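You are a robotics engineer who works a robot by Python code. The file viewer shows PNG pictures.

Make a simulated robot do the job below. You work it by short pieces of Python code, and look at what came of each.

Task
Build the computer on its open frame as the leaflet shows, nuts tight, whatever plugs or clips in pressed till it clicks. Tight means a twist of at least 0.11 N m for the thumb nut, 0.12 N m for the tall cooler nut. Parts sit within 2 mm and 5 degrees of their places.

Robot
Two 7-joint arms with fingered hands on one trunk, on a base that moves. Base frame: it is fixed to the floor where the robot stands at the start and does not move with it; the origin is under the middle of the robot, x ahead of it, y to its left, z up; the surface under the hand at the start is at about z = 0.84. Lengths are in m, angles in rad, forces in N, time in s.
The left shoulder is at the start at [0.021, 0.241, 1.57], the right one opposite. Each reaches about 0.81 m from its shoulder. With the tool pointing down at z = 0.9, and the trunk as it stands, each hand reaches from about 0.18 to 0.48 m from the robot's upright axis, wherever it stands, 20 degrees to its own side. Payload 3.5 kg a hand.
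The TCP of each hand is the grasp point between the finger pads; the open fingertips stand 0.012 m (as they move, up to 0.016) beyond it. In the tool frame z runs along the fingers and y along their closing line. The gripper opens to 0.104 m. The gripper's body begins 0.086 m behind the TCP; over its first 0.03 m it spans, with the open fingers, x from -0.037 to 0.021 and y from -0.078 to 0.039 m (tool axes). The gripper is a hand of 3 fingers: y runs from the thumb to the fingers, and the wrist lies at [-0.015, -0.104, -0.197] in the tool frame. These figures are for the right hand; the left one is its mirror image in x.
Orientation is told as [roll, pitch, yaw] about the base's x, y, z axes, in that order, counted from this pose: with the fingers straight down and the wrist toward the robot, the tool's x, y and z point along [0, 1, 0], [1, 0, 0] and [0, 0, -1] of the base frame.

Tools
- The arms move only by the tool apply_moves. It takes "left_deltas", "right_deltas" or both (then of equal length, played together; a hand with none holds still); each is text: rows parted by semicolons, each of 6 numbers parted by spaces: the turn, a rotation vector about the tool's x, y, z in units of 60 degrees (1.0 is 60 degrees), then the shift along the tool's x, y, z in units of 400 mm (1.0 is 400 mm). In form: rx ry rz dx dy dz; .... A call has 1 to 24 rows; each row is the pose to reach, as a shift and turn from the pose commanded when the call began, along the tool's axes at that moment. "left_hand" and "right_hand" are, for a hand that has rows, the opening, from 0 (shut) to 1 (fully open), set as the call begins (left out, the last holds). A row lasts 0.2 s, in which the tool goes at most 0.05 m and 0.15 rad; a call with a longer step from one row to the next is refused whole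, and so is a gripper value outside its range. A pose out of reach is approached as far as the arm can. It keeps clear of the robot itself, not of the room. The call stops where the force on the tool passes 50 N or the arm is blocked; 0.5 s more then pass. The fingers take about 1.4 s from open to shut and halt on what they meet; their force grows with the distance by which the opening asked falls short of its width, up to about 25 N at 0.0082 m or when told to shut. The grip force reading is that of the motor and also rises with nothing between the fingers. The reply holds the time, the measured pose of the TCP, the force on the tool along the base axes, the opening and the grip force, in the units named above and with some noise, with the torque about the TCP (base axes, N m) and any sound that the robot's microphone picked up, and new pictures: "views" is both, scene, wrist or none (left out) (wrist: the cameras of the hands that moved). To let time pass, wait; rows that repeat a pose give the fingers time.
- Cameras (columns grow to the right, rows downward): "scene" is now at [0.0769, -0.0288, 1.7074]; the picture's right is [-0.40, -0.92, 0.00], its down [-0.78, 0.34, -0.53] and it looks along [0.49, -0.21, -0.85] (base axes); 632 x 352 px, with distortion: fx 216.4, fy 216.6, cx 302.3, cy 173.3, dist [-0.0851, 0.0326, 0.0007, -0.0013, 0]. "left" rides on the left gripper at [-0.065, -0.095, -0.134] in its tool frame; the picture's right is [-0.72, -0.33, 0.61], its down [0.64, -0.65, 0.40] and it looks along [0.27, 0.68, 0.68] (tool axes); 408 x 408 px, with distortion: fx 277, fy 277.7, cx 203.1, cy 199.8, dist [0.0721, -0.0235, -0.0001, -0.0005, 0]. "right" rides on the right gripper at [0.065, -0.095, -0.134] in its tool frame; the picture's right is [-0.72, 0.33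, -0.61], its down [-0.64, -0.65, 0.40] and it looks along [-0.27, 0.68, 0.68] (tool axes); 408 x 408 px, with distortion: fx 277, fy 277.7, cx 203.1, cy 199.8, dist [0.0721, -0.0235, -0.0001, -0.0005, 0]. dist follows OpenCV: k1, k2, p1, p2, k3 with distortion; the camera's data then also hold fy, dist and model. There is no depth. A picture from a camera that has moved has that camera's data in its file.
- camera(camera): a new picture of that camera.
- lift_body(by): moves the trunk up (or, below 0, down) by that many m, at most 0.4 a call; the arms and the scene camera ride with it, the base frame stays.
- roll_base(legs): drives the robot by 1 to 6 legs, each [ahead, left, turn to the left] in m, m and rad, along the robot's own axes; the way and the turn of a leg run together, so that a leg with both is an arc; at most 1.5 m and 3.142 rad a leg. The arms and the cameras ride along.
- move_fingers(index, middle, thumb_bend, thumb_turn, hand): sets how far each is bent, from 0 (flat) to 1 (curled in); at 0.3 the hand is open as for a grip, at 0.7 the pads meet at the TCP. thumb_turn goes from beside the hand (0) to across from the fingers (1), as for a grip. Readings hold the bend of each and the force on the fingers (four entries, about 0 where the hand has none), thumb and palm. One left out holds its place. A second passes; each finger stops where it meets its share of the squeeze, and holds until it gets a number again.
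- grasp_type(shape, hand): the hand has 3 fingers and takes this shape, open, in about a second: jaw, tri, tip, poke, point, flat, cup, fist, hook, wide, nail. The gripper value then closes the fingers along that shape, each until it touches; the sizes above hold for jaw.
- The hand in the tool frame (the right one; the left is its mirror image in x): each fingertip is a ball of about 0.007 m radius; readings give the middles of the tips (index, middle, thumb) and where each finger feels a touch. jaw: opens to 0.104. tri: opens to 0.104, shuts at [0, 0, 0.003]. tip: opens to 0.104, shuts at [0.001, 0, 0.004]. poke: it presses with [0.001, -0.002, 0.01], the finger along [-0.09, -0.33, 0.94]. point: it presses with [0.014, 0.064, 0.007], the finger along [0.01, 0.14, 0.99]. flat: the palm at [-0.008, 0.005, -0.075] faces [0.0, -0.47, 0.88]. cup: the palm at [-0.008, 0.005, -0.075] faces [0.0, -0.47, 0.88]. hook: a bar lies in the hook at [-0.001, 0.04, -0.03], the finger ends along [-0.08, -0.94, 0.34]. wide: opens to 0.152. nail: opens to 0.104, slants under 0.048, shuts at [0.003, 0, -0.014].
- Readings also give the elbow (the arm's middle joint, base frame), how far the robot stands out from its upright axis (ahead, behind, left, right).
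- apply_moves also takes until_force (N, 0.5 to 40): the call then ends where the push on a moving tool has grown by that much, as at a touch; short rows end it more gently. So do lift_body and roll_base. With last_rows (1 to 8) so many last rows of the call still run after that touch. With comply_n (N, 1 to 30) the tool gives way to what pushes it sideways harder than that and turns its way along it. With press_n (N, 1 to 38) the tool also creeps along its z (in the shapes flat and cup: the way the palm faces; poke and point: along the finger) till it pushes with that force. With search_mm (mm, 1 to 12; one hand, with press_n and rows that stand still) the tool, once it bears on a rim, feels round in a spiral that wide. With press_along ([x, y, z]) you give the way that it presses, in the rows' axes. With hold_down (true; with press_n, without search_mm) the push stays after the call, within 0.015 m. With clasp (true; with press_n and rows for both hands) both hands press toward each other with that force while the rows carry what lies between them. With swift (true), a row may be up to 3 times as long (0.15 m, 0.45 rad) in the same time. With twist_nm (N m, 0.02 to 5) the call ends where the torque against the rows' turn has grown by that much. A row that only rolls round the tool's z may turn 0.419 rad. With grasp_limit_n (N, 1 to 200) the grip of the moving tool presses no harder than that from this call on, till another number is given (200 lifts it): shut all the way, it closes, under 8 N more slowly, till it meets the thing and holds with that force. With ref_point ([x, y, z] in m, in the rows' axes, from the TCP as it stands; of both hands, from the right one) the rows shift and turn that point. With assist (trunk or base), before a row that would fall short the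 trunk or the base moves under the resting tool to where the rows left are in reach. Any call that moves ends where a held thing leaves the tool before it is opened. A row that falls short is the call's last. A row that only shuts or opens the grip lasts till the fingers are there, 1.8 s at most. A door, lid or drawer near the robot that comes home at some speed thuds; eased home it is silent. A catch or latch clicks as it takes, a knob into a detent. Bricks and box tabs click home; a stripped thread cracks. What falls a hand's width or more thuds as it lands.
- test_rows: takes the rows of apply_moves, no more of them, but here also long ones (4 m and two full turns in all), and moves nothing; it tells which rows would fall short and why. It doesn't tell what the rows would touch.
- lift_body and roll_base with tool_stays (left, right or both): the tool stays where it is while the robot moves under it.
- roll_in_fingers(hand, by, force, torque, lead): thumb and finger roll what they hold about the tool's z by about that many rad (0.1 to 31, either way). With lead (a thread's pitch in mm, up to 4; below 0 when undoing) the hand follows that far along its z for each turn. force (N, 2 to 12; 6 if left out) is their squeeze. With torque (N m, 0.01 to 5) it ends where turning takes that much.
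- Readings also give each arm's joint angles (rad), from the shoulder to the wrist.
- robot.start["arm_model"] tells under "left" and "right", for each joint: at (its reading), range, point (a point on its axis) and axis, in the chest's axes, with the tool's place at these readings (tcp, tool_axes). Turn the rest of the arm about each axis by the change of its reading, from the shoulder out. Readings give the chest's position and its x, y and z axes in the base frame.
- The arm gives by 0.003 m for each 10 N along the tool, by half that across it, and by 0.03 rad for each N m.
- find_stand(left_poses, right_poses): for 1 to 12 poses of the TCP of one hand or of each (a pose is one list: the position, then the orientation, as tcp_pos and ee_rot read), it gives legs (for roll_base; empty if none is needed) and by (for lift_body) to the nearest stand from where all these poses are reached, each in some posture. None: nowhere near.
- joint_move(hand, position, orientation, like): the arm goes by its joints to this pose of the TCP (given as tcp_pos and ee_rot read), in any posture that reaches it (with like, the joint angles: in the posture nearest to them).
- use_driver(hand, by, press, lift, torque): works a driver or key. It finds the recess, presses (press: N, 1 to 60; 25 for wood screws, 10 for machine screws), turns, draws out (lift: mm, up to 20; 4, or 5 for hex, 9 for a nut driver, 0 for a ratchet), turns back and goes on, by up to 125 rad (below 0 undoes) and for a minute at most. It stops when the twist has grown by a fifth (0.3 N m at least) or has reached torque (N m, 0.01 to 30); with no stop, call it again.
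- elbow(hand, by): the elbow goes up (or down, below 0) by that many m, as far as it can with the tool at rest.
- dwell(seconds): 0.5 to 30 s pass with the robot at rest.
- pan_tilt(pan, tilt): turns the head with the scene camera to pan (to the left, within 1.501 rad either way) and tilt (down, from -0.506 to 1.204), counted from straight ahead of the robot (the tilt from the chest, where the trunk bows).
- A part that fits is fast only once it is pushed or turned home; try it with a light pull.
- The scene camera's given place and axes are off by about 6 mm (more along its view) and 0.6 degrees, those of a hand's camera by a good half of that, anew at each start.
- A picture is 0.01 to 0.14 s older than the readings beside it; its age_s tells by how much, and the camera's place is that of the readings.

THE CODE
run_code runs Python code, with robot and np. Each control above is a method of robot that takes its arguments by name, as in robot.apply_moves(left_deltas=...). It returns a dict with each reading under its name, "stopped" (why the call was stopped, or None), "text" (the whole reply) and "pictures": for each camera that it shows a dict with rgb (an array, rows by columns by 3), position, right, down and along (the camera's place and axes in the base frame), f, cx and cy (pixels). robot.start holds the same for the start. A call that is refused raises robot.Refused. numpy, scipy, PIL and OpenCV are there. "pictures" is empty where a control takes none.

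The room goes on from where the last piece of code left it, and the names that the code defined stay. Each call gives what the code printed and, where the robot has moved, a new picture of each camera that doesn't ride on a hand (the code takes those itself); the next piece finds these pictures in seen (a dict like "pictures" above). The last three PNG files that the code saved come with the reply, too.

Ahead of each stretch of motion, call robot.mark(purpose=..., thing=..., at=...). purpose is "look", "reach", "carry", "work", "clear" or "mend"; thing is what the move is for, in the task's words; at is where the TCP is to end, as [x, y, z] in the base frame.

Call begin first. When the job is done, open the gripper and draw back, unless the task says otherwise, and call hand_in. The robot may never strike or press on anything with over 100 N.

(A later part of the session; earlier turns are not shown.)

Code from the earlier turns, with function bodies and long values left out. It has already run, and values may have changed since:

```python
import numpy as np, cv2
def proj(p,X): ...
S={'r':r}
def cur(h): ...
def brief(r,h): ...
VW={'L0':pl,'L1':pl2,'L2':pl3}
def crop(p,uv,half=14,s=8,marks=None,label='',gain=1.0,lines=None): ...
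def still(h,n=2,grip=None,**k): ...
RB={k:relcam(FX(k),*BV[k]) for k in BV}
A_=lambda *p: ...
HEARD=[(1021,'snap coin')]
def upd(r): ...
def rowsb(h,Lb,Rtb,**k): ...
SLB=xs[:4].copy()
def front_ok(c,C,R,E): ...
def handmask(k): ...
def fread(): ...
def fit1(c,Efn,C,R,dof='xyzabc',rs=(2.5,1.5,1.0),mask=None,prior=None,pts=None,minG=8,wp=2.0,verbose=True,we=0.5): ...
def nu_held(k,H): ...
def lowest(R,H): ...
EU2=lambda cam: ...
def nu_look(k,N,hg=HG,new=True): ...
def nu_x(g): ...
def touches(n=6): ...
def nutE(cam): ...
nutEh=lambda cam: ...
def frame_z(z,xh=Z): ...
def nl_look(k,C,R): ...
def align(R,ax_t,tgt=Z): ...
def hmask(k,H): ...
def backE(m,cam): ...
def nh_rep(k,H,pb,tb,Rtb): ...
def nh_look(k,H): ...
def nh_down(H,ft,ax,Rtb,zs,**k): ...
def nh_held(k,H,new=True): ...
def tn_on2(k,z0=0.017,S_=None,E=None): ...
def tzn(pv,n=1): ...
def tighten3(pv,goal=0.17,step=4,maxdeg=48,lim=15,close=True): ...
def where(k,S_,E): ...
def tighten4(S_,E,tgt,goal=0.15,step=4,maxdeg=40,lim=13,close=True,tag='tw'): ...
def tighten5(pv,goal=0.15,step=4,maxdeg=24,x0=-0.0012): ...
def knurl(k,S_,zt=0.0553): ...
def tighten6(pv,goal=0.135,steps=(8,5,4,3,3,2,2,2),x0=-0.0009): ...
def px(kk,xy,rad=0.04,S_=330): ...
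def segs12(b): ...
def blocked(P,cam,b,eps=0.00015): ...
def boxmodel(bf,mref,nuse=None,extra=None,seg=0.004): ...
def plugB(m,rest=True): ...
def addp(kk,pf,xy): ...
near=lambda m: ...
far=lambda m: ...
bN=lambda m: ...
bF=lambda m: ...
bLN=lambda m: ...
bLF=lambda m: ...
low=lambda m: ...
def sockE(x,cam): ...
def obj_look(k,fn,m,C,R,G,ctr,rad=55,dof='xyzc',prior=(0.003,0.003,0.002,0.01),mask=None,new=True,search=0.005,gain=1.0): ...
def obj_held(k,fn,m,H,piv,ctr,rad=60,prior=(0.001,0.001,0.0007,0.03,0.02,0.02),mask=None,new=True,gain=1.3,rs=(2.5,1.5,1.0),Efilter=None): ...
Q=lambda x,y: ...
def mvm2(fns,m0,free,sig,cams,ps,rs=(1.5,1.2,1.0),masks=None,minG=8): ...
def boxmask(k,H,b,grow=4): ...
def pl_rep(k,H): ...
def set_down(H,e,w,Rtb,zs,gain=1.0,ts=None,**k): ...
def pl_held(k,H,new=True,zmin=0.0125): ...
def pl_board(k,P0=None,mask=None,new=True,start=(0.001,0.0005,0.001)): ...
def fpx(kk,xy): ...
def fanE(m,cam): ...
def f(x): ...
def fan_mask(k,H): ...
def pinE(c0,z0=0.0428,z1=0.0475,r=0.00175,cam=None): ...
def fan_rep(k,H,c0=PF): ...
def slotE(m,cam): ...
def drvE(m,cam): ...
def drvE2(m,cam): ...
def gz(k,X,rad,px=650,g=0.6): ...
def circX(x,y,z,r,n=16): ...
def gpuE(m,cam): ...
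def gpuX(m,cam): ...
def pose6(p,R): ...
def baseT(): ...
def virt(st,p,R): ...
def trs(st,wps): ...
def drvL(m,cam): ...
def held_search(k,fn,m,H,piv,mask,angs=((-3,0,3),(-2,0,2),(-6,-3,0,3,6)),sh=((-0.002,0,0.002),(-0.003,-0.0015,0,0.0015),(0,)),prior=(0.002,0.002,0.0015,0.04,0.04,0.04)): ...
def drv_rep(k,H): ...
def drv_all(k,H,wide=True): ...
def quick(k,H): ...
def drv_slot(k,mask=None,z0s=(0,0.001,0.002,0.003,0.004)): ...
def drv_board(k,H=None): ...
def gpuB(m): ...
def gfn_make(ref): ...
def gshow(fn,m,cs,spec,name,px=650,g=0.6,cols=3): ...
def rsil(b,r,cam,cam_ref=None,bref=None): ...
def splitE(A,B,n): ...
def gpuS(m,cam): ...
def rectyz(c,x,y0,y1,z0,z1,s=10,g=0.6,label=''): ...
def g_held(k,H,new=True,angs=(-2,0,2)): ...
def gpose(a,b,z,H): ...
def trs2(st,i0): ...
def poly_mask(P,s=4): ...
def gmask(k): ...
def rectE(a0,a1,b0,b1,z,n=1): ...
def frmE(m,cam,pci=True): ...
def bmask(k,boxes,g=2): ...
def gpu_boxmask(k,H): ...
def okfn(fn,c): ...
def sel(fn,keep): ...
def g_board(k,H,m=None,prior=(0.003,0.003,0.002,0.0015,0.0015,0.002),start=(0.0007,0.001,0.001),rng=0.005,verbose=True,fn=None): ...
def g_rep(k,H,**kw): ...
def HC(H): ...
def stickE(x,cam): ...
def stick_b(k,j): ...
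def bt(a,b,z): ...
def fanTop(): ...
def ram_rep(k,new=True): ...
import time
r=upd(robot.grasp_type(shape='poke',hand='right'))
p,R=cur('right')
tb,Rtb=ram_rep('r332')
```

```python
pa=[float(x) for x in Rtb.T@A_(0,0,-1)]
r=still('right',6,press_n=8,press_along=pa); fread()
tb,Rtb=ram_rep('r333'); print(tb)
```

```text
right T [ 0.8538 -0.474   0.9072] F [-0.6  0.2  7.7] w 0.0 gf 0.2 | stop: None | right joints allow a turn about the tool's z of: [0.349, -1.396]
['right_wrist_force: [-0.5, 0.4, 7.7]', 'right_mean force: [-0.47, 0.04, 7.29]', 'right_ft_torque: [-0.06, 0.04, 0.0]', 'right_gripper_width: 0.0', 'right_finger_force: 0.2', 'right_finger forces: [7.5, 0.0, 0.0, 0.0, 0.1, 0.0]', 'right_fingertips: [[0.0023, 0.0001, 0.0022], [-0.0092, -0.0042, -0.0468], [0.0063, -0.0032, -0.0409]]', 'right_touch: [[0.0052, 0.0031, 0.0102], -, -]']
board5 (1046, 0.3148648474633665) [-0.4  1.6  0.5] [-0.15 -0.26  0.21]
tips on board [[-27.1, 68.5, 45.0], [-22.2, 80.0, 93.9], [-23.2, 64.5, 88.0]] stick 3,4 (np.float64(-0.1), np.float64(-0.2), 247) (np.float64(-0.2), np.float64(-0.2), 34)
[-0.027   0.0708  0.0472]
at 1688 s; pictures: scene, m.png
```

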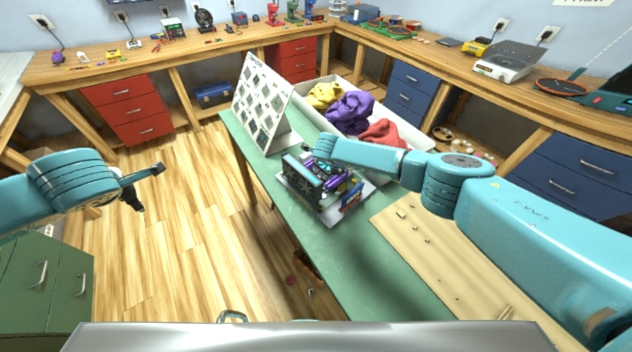

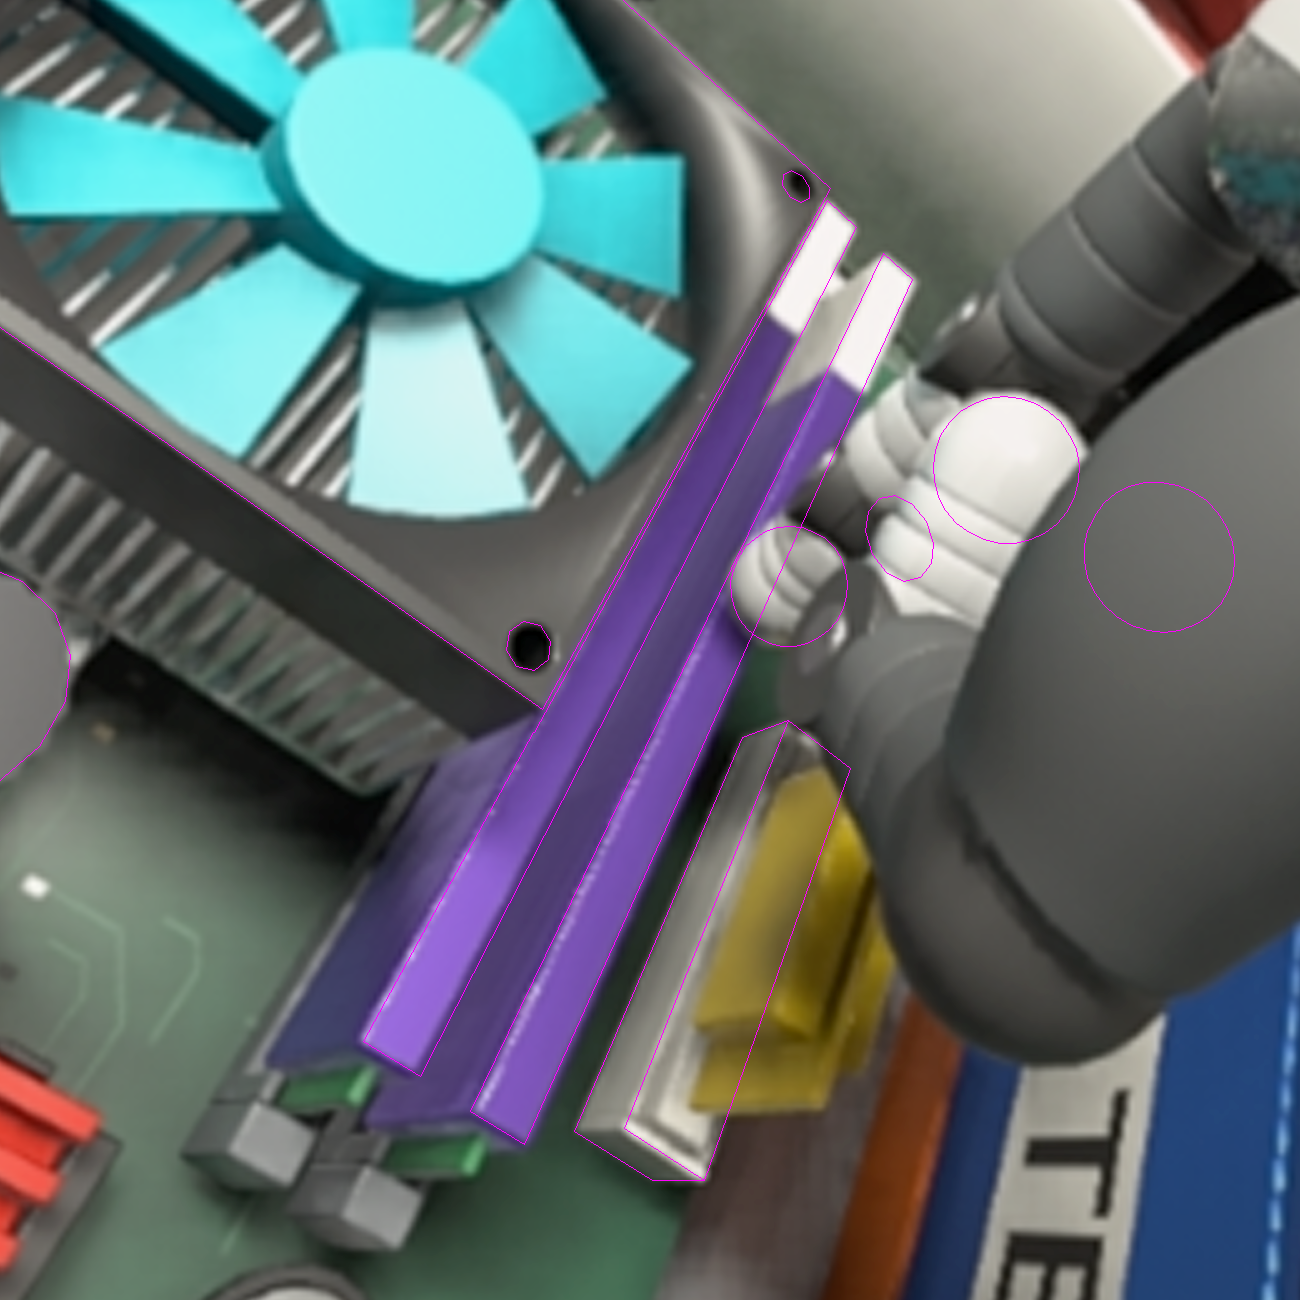

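```python
pa=[float(x) for x in Rtb.T@A_(0,0,-1)]
r=rowsb('right',[(0.3,0.4,0),(0.6,0.8,0),(0.9,1.2,0)]+[(1.0,1.3,0)]*6,Rtb,press_n=18,press_along=pa); fread()
tb,Rtb=ram_rep('r334'); print(tb)
```

```text
right T [ 0.8553 -0.4752  0.9082] F [-0.3 -1.2 19.2] w 0.0 gf 0.1 | stop: None | right joints allow a turn about the tool's z of: [0.349, -1.396]
['right_wrist_force: [-0.7, -1.0, 19.2]', 'right_mean force: [-0.89, -1.08, 18.43]', 'right_ft_torque: [-0.09, 0.08, -0.02]', 'right_gripper_width: 0.0', 'right_finger_force: 0.1', 'right_finger forces: [18.4, 0.1, 0.0, 0.0, 0.0, 0.1]', 'right_fingertips: [[0.0023, 0.0001, 0.0022], [-0.0092, -0.0042, -0.0468], [0.0063, -0.0032, -0.0409]]', 'right_touch: [[0.0053, 0.0039, 0.0114], -, -]']
board5 (1049, 0.3006398146527843) [0.6 2.5 0.3] [-0.06 -0.18  0.29]
tips on board [[-27.0, 67.9, 44.7], [-21.8, 79.7, 93.5], [-22.9, 64.2, 87.7]] stick 3,4 (np.float64(-0.2), np.float64(-0.2), 243) (np.float64(-0.9), np.float64(-0.2), 30)
[-0.0268  0.0702  0.0469]
at 1690 s; pictures: scene, m.png
```

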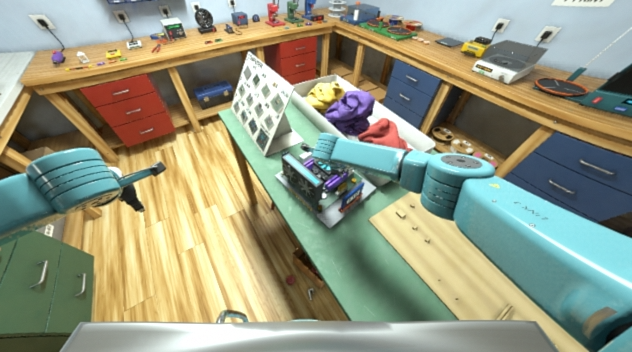

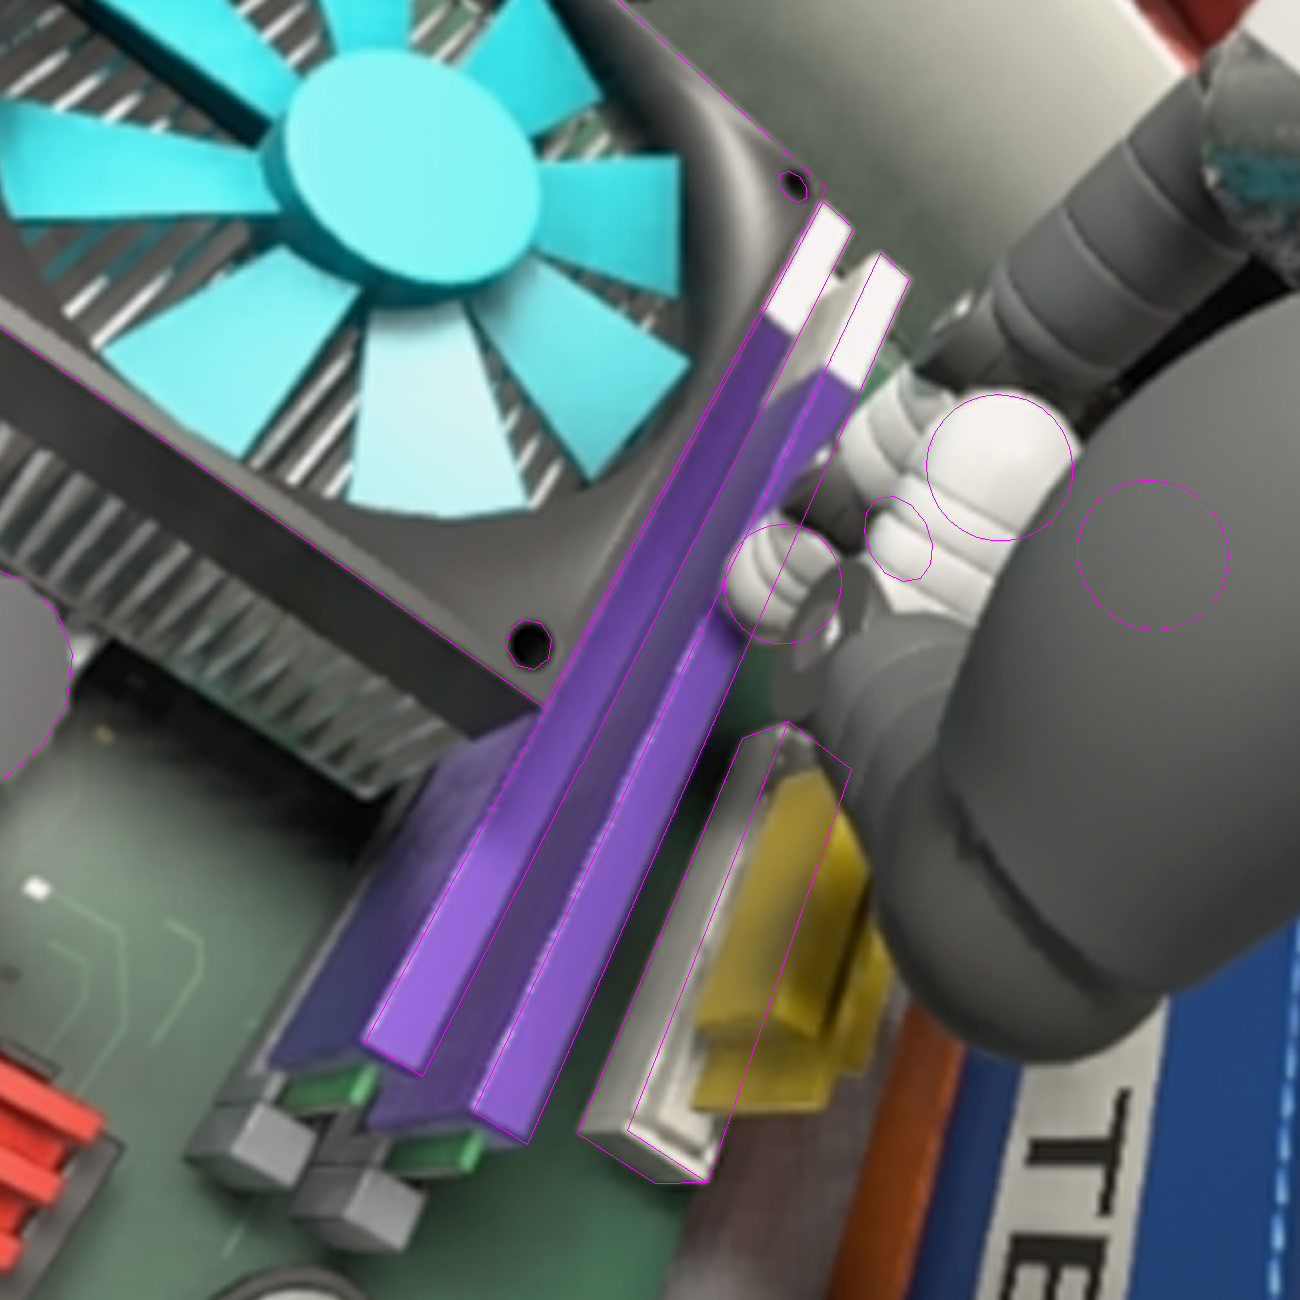

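```python
print(S['r']['text'])
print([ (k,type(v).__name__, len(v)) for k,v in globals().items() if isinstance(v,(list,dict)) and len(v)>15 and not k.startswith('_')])
import os
print(sorted(os.listdir('.'))[-60:])
```

```text
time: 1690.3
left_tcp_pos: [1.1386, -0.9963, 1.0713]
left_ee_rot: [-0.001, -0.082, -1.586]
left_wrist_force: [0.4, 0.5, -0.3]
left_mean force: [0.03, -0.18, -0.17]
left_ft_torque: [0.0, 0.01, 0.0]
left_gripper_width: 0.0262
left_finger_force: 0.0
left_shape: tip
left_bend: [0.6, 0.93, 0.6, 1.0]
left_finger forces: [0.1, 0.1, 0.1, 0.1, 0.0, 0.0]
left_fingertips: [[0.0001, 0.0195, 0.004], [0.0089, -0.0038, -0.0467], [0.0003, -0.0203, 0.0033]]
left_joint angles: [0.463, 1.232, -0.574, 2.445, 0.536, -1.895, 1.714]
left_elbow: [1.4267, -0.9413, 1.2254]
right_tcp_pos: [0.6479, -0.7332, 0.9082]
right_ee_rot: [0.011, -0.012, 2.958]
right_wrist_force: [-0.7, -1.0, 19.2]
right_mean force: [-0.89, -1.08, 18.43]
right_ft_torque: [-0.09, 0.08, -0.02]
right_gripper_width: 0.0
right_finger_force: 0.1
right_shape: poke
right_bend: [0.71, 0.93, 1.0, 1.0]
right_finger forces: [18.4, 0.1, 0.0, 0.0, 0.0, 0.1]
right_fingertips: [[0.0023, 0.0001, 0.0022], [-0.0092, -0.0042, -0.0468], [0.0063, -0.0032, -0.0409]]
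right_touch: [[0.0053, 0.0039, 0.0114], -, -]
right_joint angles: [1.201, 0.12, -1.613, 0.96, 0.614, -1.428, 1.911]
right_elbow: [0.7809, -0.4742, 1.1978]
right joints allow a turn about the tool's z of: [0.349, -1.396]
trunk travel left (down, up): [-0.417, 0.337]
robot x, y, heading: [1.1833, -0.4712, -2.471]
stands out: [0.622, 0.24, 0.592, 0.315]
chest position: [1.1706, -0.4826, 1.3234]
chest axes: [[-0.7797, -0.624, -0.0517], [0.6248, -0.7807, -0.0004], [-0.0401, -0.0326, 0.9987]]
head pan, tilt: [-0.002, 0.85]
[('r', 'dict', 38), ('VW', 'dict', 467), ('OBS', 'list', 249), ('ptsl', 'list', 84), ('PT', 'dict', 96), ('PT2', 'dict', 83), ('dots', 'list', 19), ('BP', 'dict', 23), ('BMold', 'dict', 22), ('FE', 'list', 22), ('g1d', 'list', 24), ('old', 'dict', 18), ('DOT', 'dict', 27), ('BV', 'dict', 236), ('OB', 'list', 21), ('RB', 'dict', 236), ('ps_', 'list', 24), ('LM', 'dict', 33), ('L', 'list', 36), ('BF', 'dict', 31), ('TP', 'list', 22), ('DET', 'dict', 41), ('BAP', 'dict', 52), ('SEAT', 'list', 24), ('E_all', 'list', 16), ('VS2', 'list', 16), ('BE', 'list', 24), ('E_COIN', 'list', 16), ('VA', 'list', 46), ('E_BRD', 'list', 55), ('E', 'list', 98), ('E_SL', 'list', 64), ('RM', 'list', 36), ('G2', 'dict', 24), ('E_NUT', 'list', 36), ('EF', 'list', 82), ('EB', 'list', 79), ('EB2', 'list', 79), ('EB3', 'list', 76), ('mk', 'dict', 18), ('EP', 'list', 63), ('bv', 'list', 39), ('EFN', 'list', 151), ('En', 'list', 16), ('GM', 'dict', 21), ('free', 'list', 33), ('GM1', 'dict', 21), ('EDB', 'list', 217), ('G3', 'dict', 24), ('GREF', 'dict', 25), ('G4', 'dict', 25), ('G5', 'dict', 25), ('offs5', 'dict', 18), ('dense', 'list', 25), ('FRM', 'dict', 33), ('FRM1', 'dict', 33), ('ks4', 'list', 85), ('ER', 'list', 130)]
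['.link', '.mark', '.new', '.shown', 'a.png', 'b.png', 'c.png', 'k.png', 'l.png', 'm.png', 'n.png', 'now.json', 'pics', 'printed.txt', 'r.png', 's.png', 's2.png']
at 1690 s; pictures: none, as the robot has not moved
```

```python
ks=list(VW.keys())
from PIL import Image,ImageDraw
kk=['r%d'%i for i in range(176,212)]
W=Image.new('RGB',(6*272,6*272))
for i,k in enumerate(kk):
    if k in VW:
        im=Image.fromarray(np.clip(VW[k]['rgb'],0,255).astype('uint8')).resize((272,272)); ImageDraw.Draw(im).text((4,4),k,fill=(255,255,0)); W.paste(im,((i%6)*272,(i//6)*272))
W.save('a.png')
```

```text
at 1690 s; pictures: a.png
```

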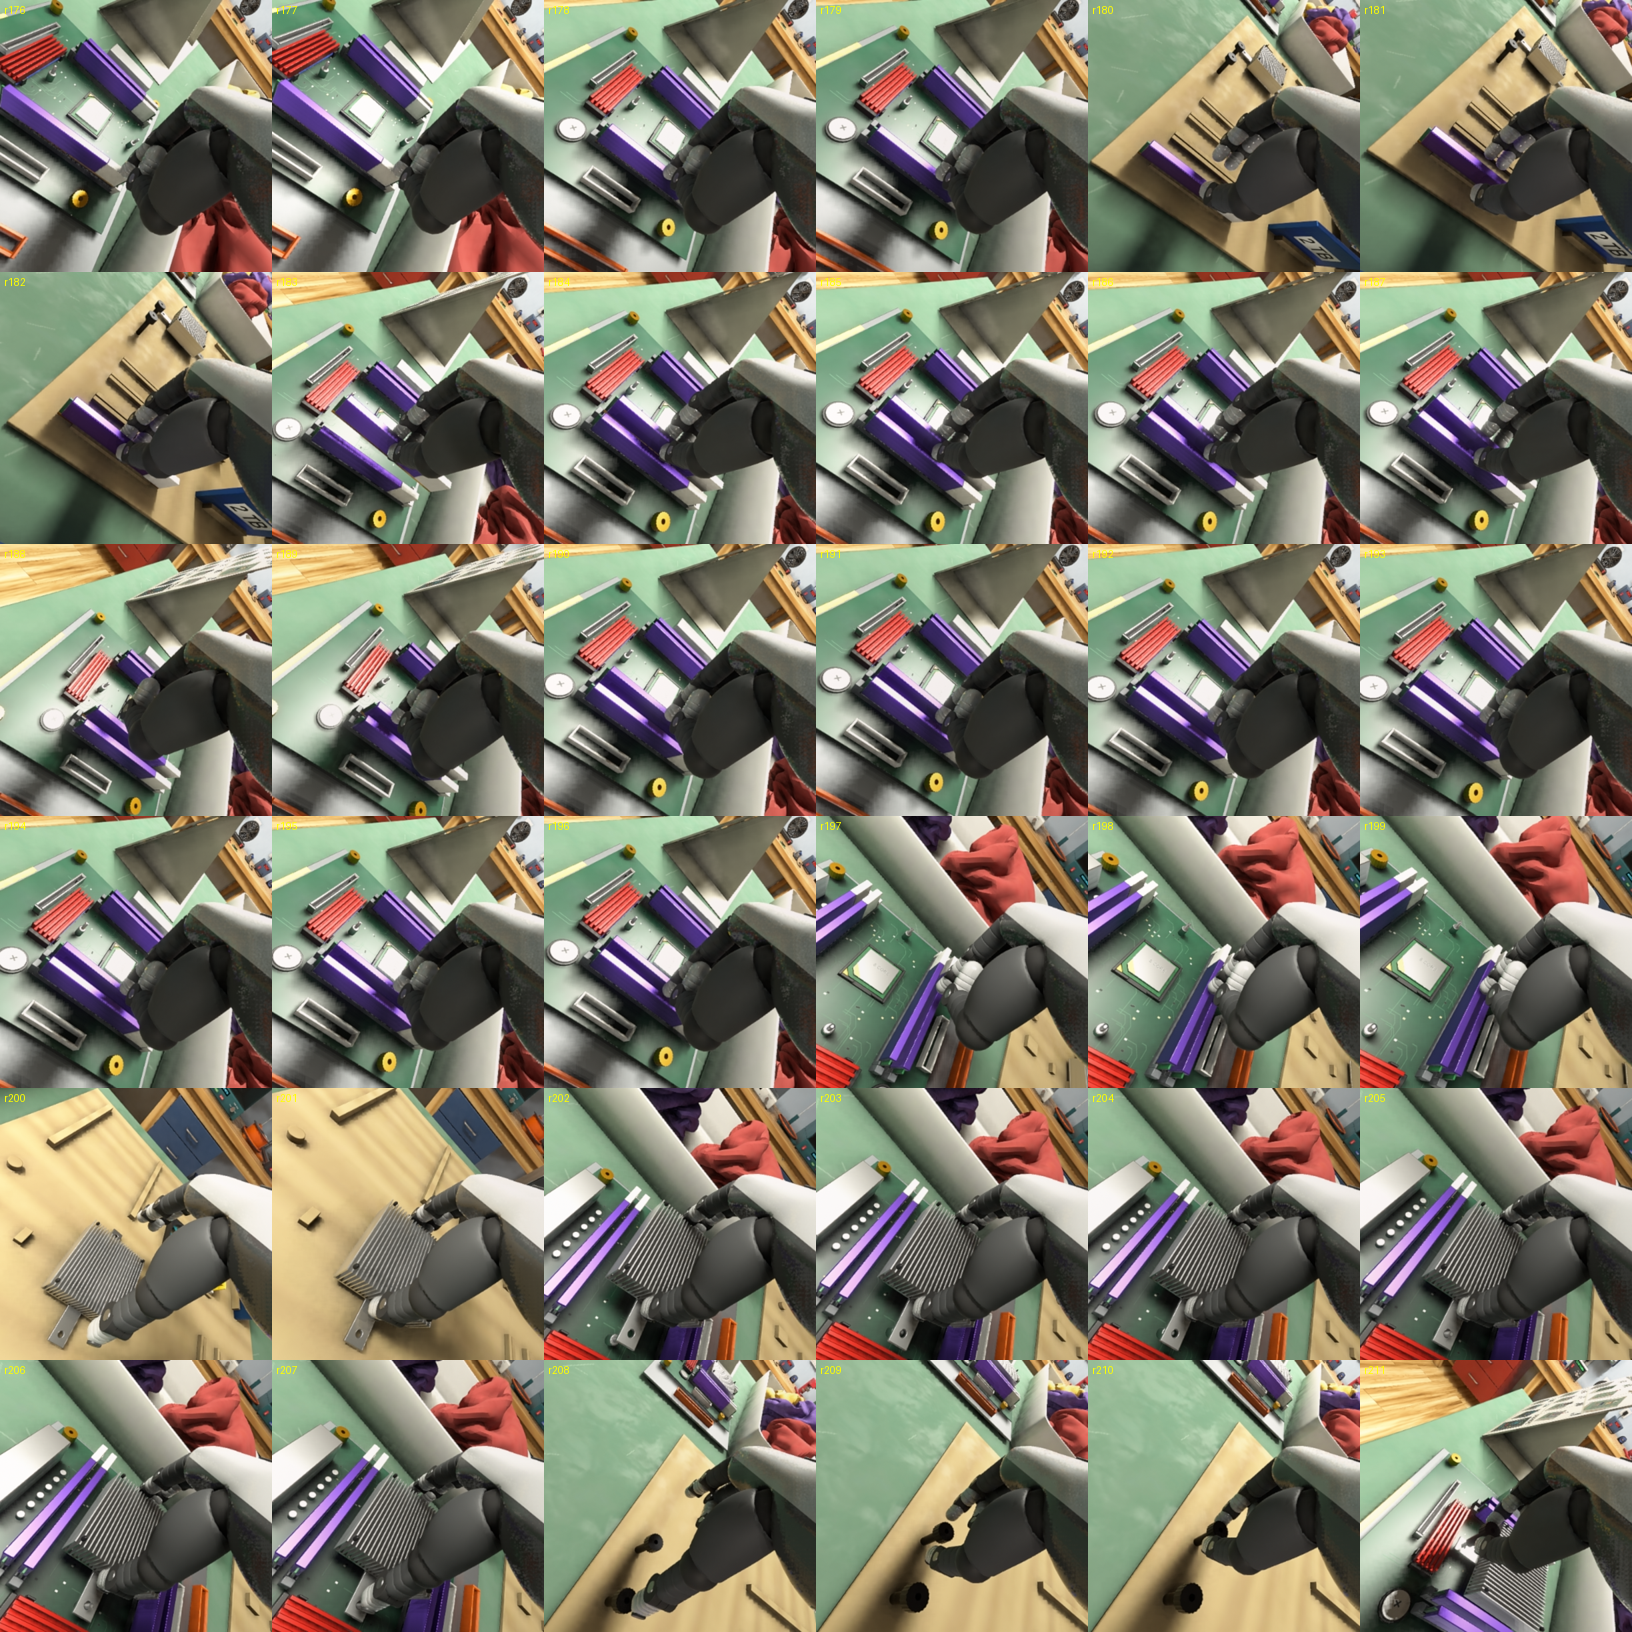

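```python
kk=['r177','r178','r179','r197','r198','r199','r331','r333','r334']
W=Image.new('RGB',(3*540,3*540))
for i,k in enumerate(kk):
    c=RB[k]; uv=proj(c,A_(0.030,0.062,0.016))
    L=[proj(c,np.array([A,B])) for j in (2,3) for A,B in stickE((SLB[j]-0.0003,0.035,0.035),None)]
    im=crop(c,uv,45,6,gain=1.3,lines=L).resize((540,540)); ImageDraw.Draw(im).text((4,4),k,fill=(255,255,0)); W.paste(im,((i%3)*540,(i//3)*540))
W.save('a.png')
for k in ['r177','r178','r179','r190','r191','r192','r193','r194','r195','r196','r197','r198','r199','r330','r331','r332','r333','r334']:
    c=RB[k]; out=[]
    for j in (2,3):
        try:
            mk=handmask(k)
            E=front_ok(c,np.zeros(3),np.eye(3),stickE((SLB[j]-0.0003,0.035,0.035),None))
            C,R=fit1(c,lambda cam:E,np.zeros(3),np.eye(3),'yz',rs=(2.5,1.5,1.0),prior=[0.001,0.003],mask=mk,minG=12,verbose=False)
            out.append(((C*1e3).round(1).tolist()[1:],fit1.q[0],round(fit1.q[1],2)))
        except Exception as e: out.append(str(e)[:30])
    print(k,out)
```

```text
r177 [([-0.8, -1.9], 113, 0.33), ([-1.4, 1.5], 270, 0.39)]
r178 [([-0.2, -0.1], 67, 0.37), ([-1.1, 1.6], 141, 0.51)]
r179 [([-0.1, -0.6], 67, 0.36), ([-0.7, -2.2], 148, 0.32)]
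r190 [([-0.4, 4.0], 74, 0.11), ([-0.7, -1.4], 149, 0.12)]
r191 [([-0.1, 1.2], 74, 0.11), ([-0.7, -1.1], 149, 0.11)]
r192 [([0.1, 0.9], 74, 0.1), ([-0.7, -1.6], 145, 0.13)]
r193 [([0.0, 0.2], 74, 0.12), ([-0.8, -1.7], 146, 0.2)]
r194 [([0.3, 0.1], 75, 0.09), ([-0.7, -1.6], 152, 0.11)]
r195 [([0.2, -0.3], 74, 0.1), ([-0.7, -1.4], 146, 0.11)]
r196 [([0.4, -1.6], 74, 0.09), ([-0.6, -1.3], 152, 0.11)]
r197 [([-2.5, 4.2], 237, 0.13), ([-1.0, 1.8], 38, 0.1)]
r198 [([-1.5, 4.8], 110, 0.2), ([-1.1, 2.0], 28, 0.06)]
r199 [([-0.2, 1.5], 131, 0.19), ([-1.1, 1.8], 30, 0.09)]
r330 [([0.2, 0.3], 259, 0.22), ([0.8, 0.7], 123, 0.23)]
r331 [([0.2, 0.3], 234, 0.25), ([1.0, 0.6], 246, 0.19)]
r332 [([0.1, 0.3], 264, 0.28), ([0.5, 0.7], 62, 0.19)]
r333 [([0.1, 0.4], 263, 0.22), ([-0.2, 0.8], 54, 0.11)]
r334 [([0.0, 0.3], 260, 0.29), ([-0.9, 0.7], 52, 0.12)]
at 1690 s; pictures: a.png
```

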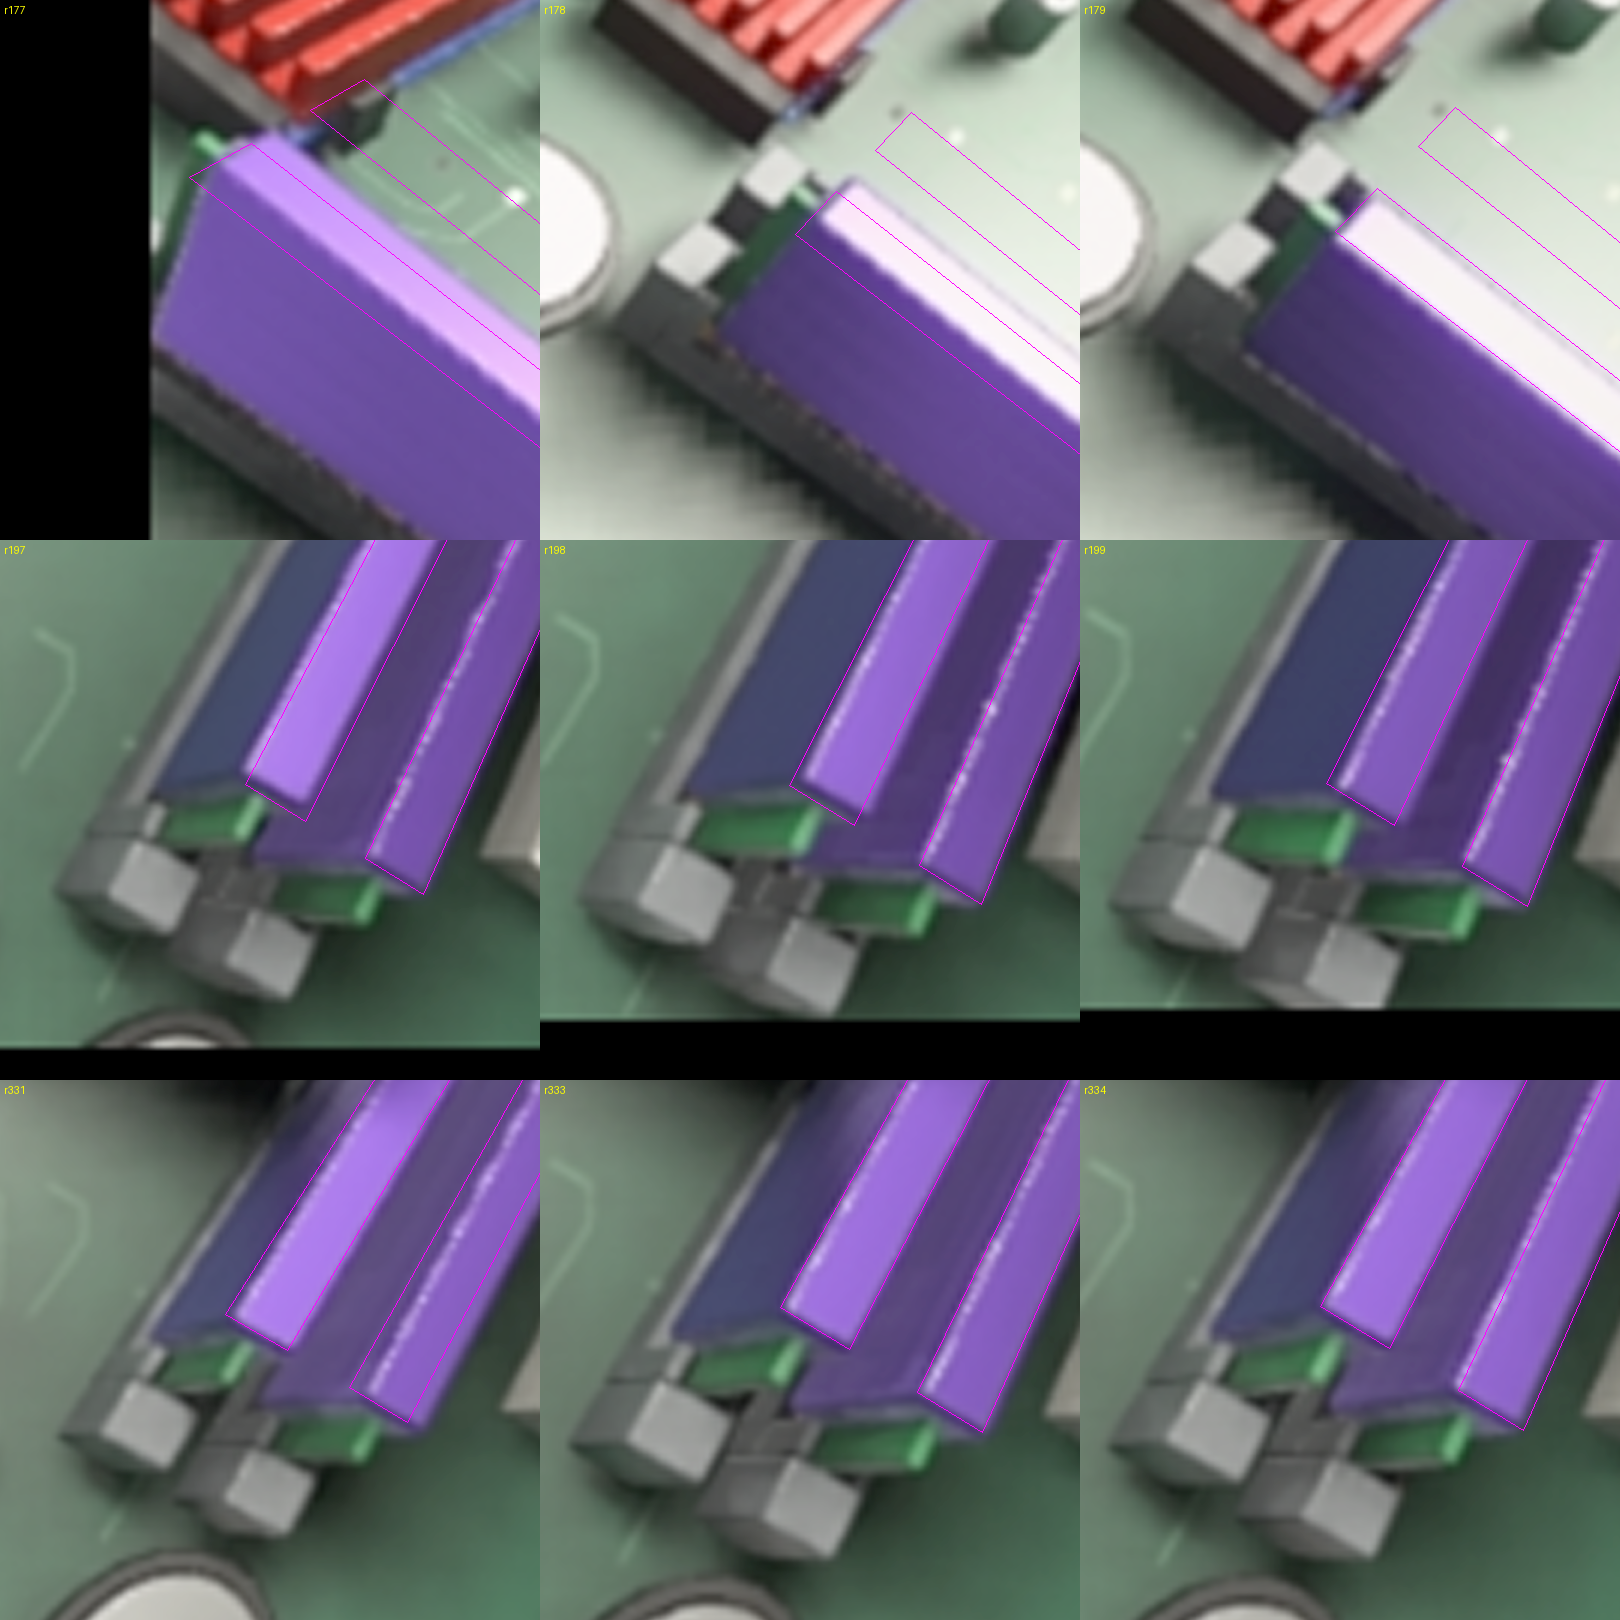

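```python
def stick_b2(k,j):
    c=RB[k]; best=None
    try: mk=handmask(k)
    except Exception: mk=None
    for db in(-0.0015,-0.0003,0.001):
        E=front_ok(c,np.zeros(3),np.eye(3),stickE((SLB[j]+db,0.035,0.035),None))
        if not E: return None
        try: C,R=fit1(c,lambda cam:E,np.zeros(3),np.eye(3),'xy',rs=(1.5,1.0),prior=[0.001,0.002],mask=mk,minG=20,verbose=False)
        except Exception: continue
        sc=fit1.q[0]/(0.25+fit1.q[1])
        if best is None or sc>best[0]: best=(sc,round(float(db+C[1])*1e3,1),fit1.q[0])
    return best[1:] if best and best[2]>=60 else None
t0=time.time()
for k in [k for k in RB if k[0]=='r' and k[1:].isdigit() and int(k[1:])>=179]:
    o=[stick_b2(k,j) for j in range(4)]
    if any(o): print(k,o)
    if time.time()-t0>100: break
```

```text
r179 [(-0.2, 109), (-0.7, 106), (-1.1, 66), (-0.0, 122)]
r183 [(-0.6, 95), (-1.0, 97), None, (-1.0, 138)]
r184 [(-0.7, 92), (-1.1, 95), None, (-0.8, 137)]
r185 [(-0.2, 94), (-0.9, 95), None, (-1.2, 116)]
r186 [(-0.3, 94), (-0.9, 95), None, (-1.0, 118)]
r187 [(-0.4, 95), (-1.0, 97), None, (-0.2, 125)]
r188 [None, None, None, (-0.2, 63)]
r190 [(-0.6, 102), (-1.0, 105), None, (-0.4, 142)]
r191 [(-0.7, 103), (-1.1, 104), (-1.2, 72), (-0.3, 148)]
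r192 [(-0.6, 102), (-1.0, 104), (-0.7, 74), (-0.4, 146)]
r193 [(-0.4, 102), (-0.9, 104), (-0.5, 74), (-0.1, 145)]
r194 [(-0.5, 102), (-0.8, 104), (-0.3, 75), (-0.2, 149)]
r195 [(-0.5, 102), (-0.9, 102), (0.2, 74), (-0.1, 143)]
r196 [(-0.6, 103), (-0.9, 104), (1.0, 74), (-0.0, 150)]
r197 [(-1.3, 125), (-1.5, 156), (-1.3, 229), None]
r198 [(-1.1, 128), (-1.5, 164), (0.1, 111), None]
r199 [(-1.1, 125), (-1.5, 157), (0.1, 132), None]
r202 [(-1.3, 252), (-1.6, 280), None, None]
r203 [(-1.3, 266), (-1.6, 277), None, None]
r204 [(-1.2, 271), (-1.3, 250), None, None]
r205 [(-1.2, 277), (-1.6, 265), None, None]
r206 [(-1.2, 277), (-1.6, 263), None, None]
r207 [(-1.2, 279), (-1.6, 259), None, None]
r211 [None, None, (0.2, 115), (-0.3, 80)]
r212 [None, None, (0.2, 115), (-0.1, 80)]
r213 [None, None, (0.2, 115), (-0.2, 76)]
r214 [None, None, (0.1, 99), (-0.2, 78)]
r215 [None, None, (0.1, 96), (-0.1, 76)]
r216 [None, None, (0.1, 101), (-0.1, 61)]
r217 [None, None, (0.1, 101), (-0.1, 62)]
r218 [None, None, (0.1, 94), (-0.9, 75)]
r219 [None, None, (0.2, 176), None]
r226 [(-0.5, 267), (-0.9, 258), (0.3, 182), (-0.4, 180)]
r227 [(-0.5, 275), (-0.9, 268), (0.3, 174), (-0.4, 183)]
r228 [(-0.4, 275), (-1.0, 269), (0.3, 186), (-0.4, 188)]
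r229 [(-0.5, 275), (-0.9, 269), (0.3, 188), (-0.4, 183)]
r234 [(-0.4, 281), (-1.0, 279), (0.3, 179), (-0.3, 157)]
r235 [(-0.6, 181), (-1.3, 202), (0.5, 167), (-0.4, 185)]
r236 [(-0.8, 119), (-1.5, 137), (0.5, 156), (-0.4, 147)]
r247 [(-0.3, 284), (-1.0, 269), (0.2, 131), (-0.5, 136)]
r230 [(-0.5, 262), (-1.0, 290), (0.2, 176), (-0.3, 143)]
r248 [(-0.6, 298), (-1.0, 287), (0.3, 135), (-0.4, 153)]
r249 [(-0.4, 300), (-1.0, 291), (0.2, 133), (-1.5, 90)]
r250 [(-0.3, 301), (-1.0, 293), (0.3, 139), (-0.4, 140)]
r251 [(-0.5, 299), (-1.0, 295), (0.3, 128), (-0.3, 150)]
r252 [(-0.3, 303), (-1.0, 301), (0.2, 120), (-1.7, 93)]
r253 [(-0.4, 280), (-0.9, 274), (0.3, 163), (-0.4, 197)]
r254 [(-0.5, 280), (-0.9, 274), (0.3, 171), (-0.4, 189)]
r255 [(-0.5, 285), (-1.0, 277), (0.3, 165), (-0.4, 186)]
r256 [(-0.5, 284), (-0.9, 277), (0.3, 166), (-0.4, 182)]
r257 [(-0.5, 286), (-0.9, 280), (0.3, 158), (-0.4, 200)]
r258 [(-0.4, 285), (-0.9, 284), (0.3, 161), (-0.3, 199)]
r259 [(-0.3, 216), (-1.0, 220), (0.2, 86), (-0.3, 69)]
r260 [(-0.3, 285), (-0.9, 280), (0.3, 168), (-0.4, 201)]
r261 [(-0.5, 284), (-0.9, 282), (0.3, 164), (-0.4, 203)]
r262 [(-0.4, 218), (-1.0, 228), (0.4, 89), (-0.4, 66)]
r263 [None, None, (0.2, 110), (-0.9, 97)]
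r264 [None, None, (0.1, 100), (-0.1, 83)]
r265 [None, None, (0.1, 104), (-0.1, 79)]
r266 [None, None, (0.1, 109), (-0.1, 78)]
r267 [None, None, (0.1, 111), (-0.0, 87)]
r268 [None, None, (0.2, 97), (0.1, 79)]
r269 [None, None, None, (-0.6, 197)]
r273 [(-0.2, 68), None, None, (-0.4, 61)]
r274 [(-0.0, 86), (-0.4, 80), (0.4, 63), (-0.5, 66)]
r275 [(-0.2, 85), (-0.5, 80), (0.2, 62), (-0.5, 66)]
r276 [(-0.1, 87), (-0.8, 82), (0.3, 63), (-0.4, 65)]
r277 [(-0.1, 88), (-0.9, 86), (0.2, 61), (-0.3, 64)]
r278 [(-0.2, 86), (-0.7, 85), None, (-0.5, 65)]
r279 [(-0.2, 86), (-1.0, 85), None, (-0.4, 64)]
r280 [(-0.2, 82), (-1.1, 81), (0.5, 68), (-1.6, 68)]
r281 [(-0.4, 71), (-1.2, 67), None, (-1.7, 62)]
r282 [(-0.2, 78), (-1.0, 70), None, (-1.8, 63)]
r287 [(-0.6, 99), (-1.3, 93), (0.3, 260), (-1.7, 178)]
r288 [(-0.6, 79), (-1.3, 73), (0.3, 264), (-1.7, 217)]
r289 [(-0.7, 97), (-1.2, 64), (0.4, 269), (-1.0, 160)]
r290 [(-0.7, 96), (-1.2, 71), (0.4, 272), (-1.0, 176)]
r291 [(-0.7, 97), (-1.2, 70), (0.4, 265), (-1.0, 178)]
r283 [(-0.2, 73), (-0.7, 69), (0.5, 77), (-1.6, 74)]
r300 [None, (-1.2, 61), None, None]
r305 [(-0.2, 72), (-1.2, 70), (0.3, 74), (-1.5, 71)]
r306 [(-0.1, 71), (-1.1, 62), (0.4, 74), (-1.4, 69)]
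r307 [(0.0, 73), (-0.5, 62), (0.6, 73), (-1.6, 70)]
r308 [(-0.1, 73), (-0.7, 62), (0.4, 70), (-1.5, 63)]
r309 [(-0.5, 69), (-1.3, 61), (0.5, 68), (-1.6, 63)]
r310 [(0.2, 63), (0.0, 66), (0.5, 67), (-1.4, 61)]
r311 [(-0.3, 76), (-1.2, 62), (0.5, 70), (-1.5, 65)]
r312 [(-0.2, 60), (-1.3, 77), (0.5, 83), (-1.8, 82)]
r292 [(-0.6, 111), (-1.2, 88), (0.3, 241), (-1.8, 192)]
r293 [(-0.7, 91), (-0.8, 69), (0.4, 147), (-1.6, 154)]
r318 [(-0.8, 81), (-1.2, 76), None, None]
r319 [(-1.2, 83), (-1.1, 67), None, None]
r320 [(-1.0, 81), (-1.6, 78), None, None]
r321 [(-1.0, 91), (-1.6, 89), None, None]
r322 [(-0.9, 84), (-1.5, 87), None, None]
r323 [(-1.2, 92), (-1.5, 90), None, None]
r324 [(-1.1, 91), (-1.1, 78), None, None]
r317 [None, None, (0.3, 85), (-1.7, 100)]
r325 [(-1.0, 121), (-1.7, 120), None, None]
r326 [(-0.7, 99), (-1.2, 121), (0.3, 231), (-1.9, 242)]
r327 [(-0.8, 116), (-1.2, 135), (0.2, 196), None]
r328 [(-0.8, 105), (-0.8, 89), (-0.2, 200), (-0.2, 136)]
r329 [(-0.7, 109), (-1.1, 121), (0.1, 243), (0.7, 130)]
r330 [(-0.7, 109), (-1.1, 125), (0.1, 248), (0.9, 120)]
r331 [(-0.9, 87), (-1.1, 113), (0.1, 208), (0.8, 246)]
r332 [(-0.7, 102), (-1.2, 133), (-0.2, 243), (0.5, 63)]
r333 [(-0.7, 107), (-1.2, 132), (-0.1, 244), (-0.3, 62)]
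at 1690 s; pictures: none, as the robot has not moved
```

```python
p,R=cur('right')
robot.mark(purpose='work',thing='RAM stick',at=[float(x) for x in bt(-0.027,0.0615,0.047)])
r=rowsb('right',[(-0.3,-1,2.5),(-0.6,-2,5),(-1,-2.8,7.5),(-1,-2.8,10),(-1,-2.8,13),(-1,-7,14),(-1,-11.5,13),(-1,-11.5,13)],Rtb); fread()
tb,Rtb=ram_rep('r335'); print(tb)
```

```text
right T [ 0.856  -0.4842  0.91  ] F [-0.5  0.6 -0.2] w 0.0 gf 0.1 | stop: None | right joints allow a turn about the tool's z of: [0.349, -1.396]
['right_wrist_force: [-0.3, 0.7, -0.2]', 'right_ft_torque: [0.01, 0.01, -0.02]', 'right_gripper_width: 0.0', 'right_finger_force: 0.1', 'right_finger forces: [0.0, 0.0, 0.0, 0.1, 0.0, 0.0]', 'right_fingertips: [[0.0023, 0.0001, 0.0022], [-0.0092, -0.0042, -0.0468], [0.0063, -0.0032, -0.0409]]']
board5 (1029, 0.22439160276835587) [-0.5  2.2 -0.1] [ 0.1  -0.23  0.17]
tips on board [[-27.6, 59.1, 46.0], [-22.9, 70.5, 95.0], [-23.9, 55.0, 89.0]] stick 3,4 (np.float64(-0.8), np.float64(-0.3), 125) (np.float64(-1.1), np.float64(-0.2), 17)
[-0.0275  0.0614  0.0482]
at 1692 s; pictures: scene, m.png
```

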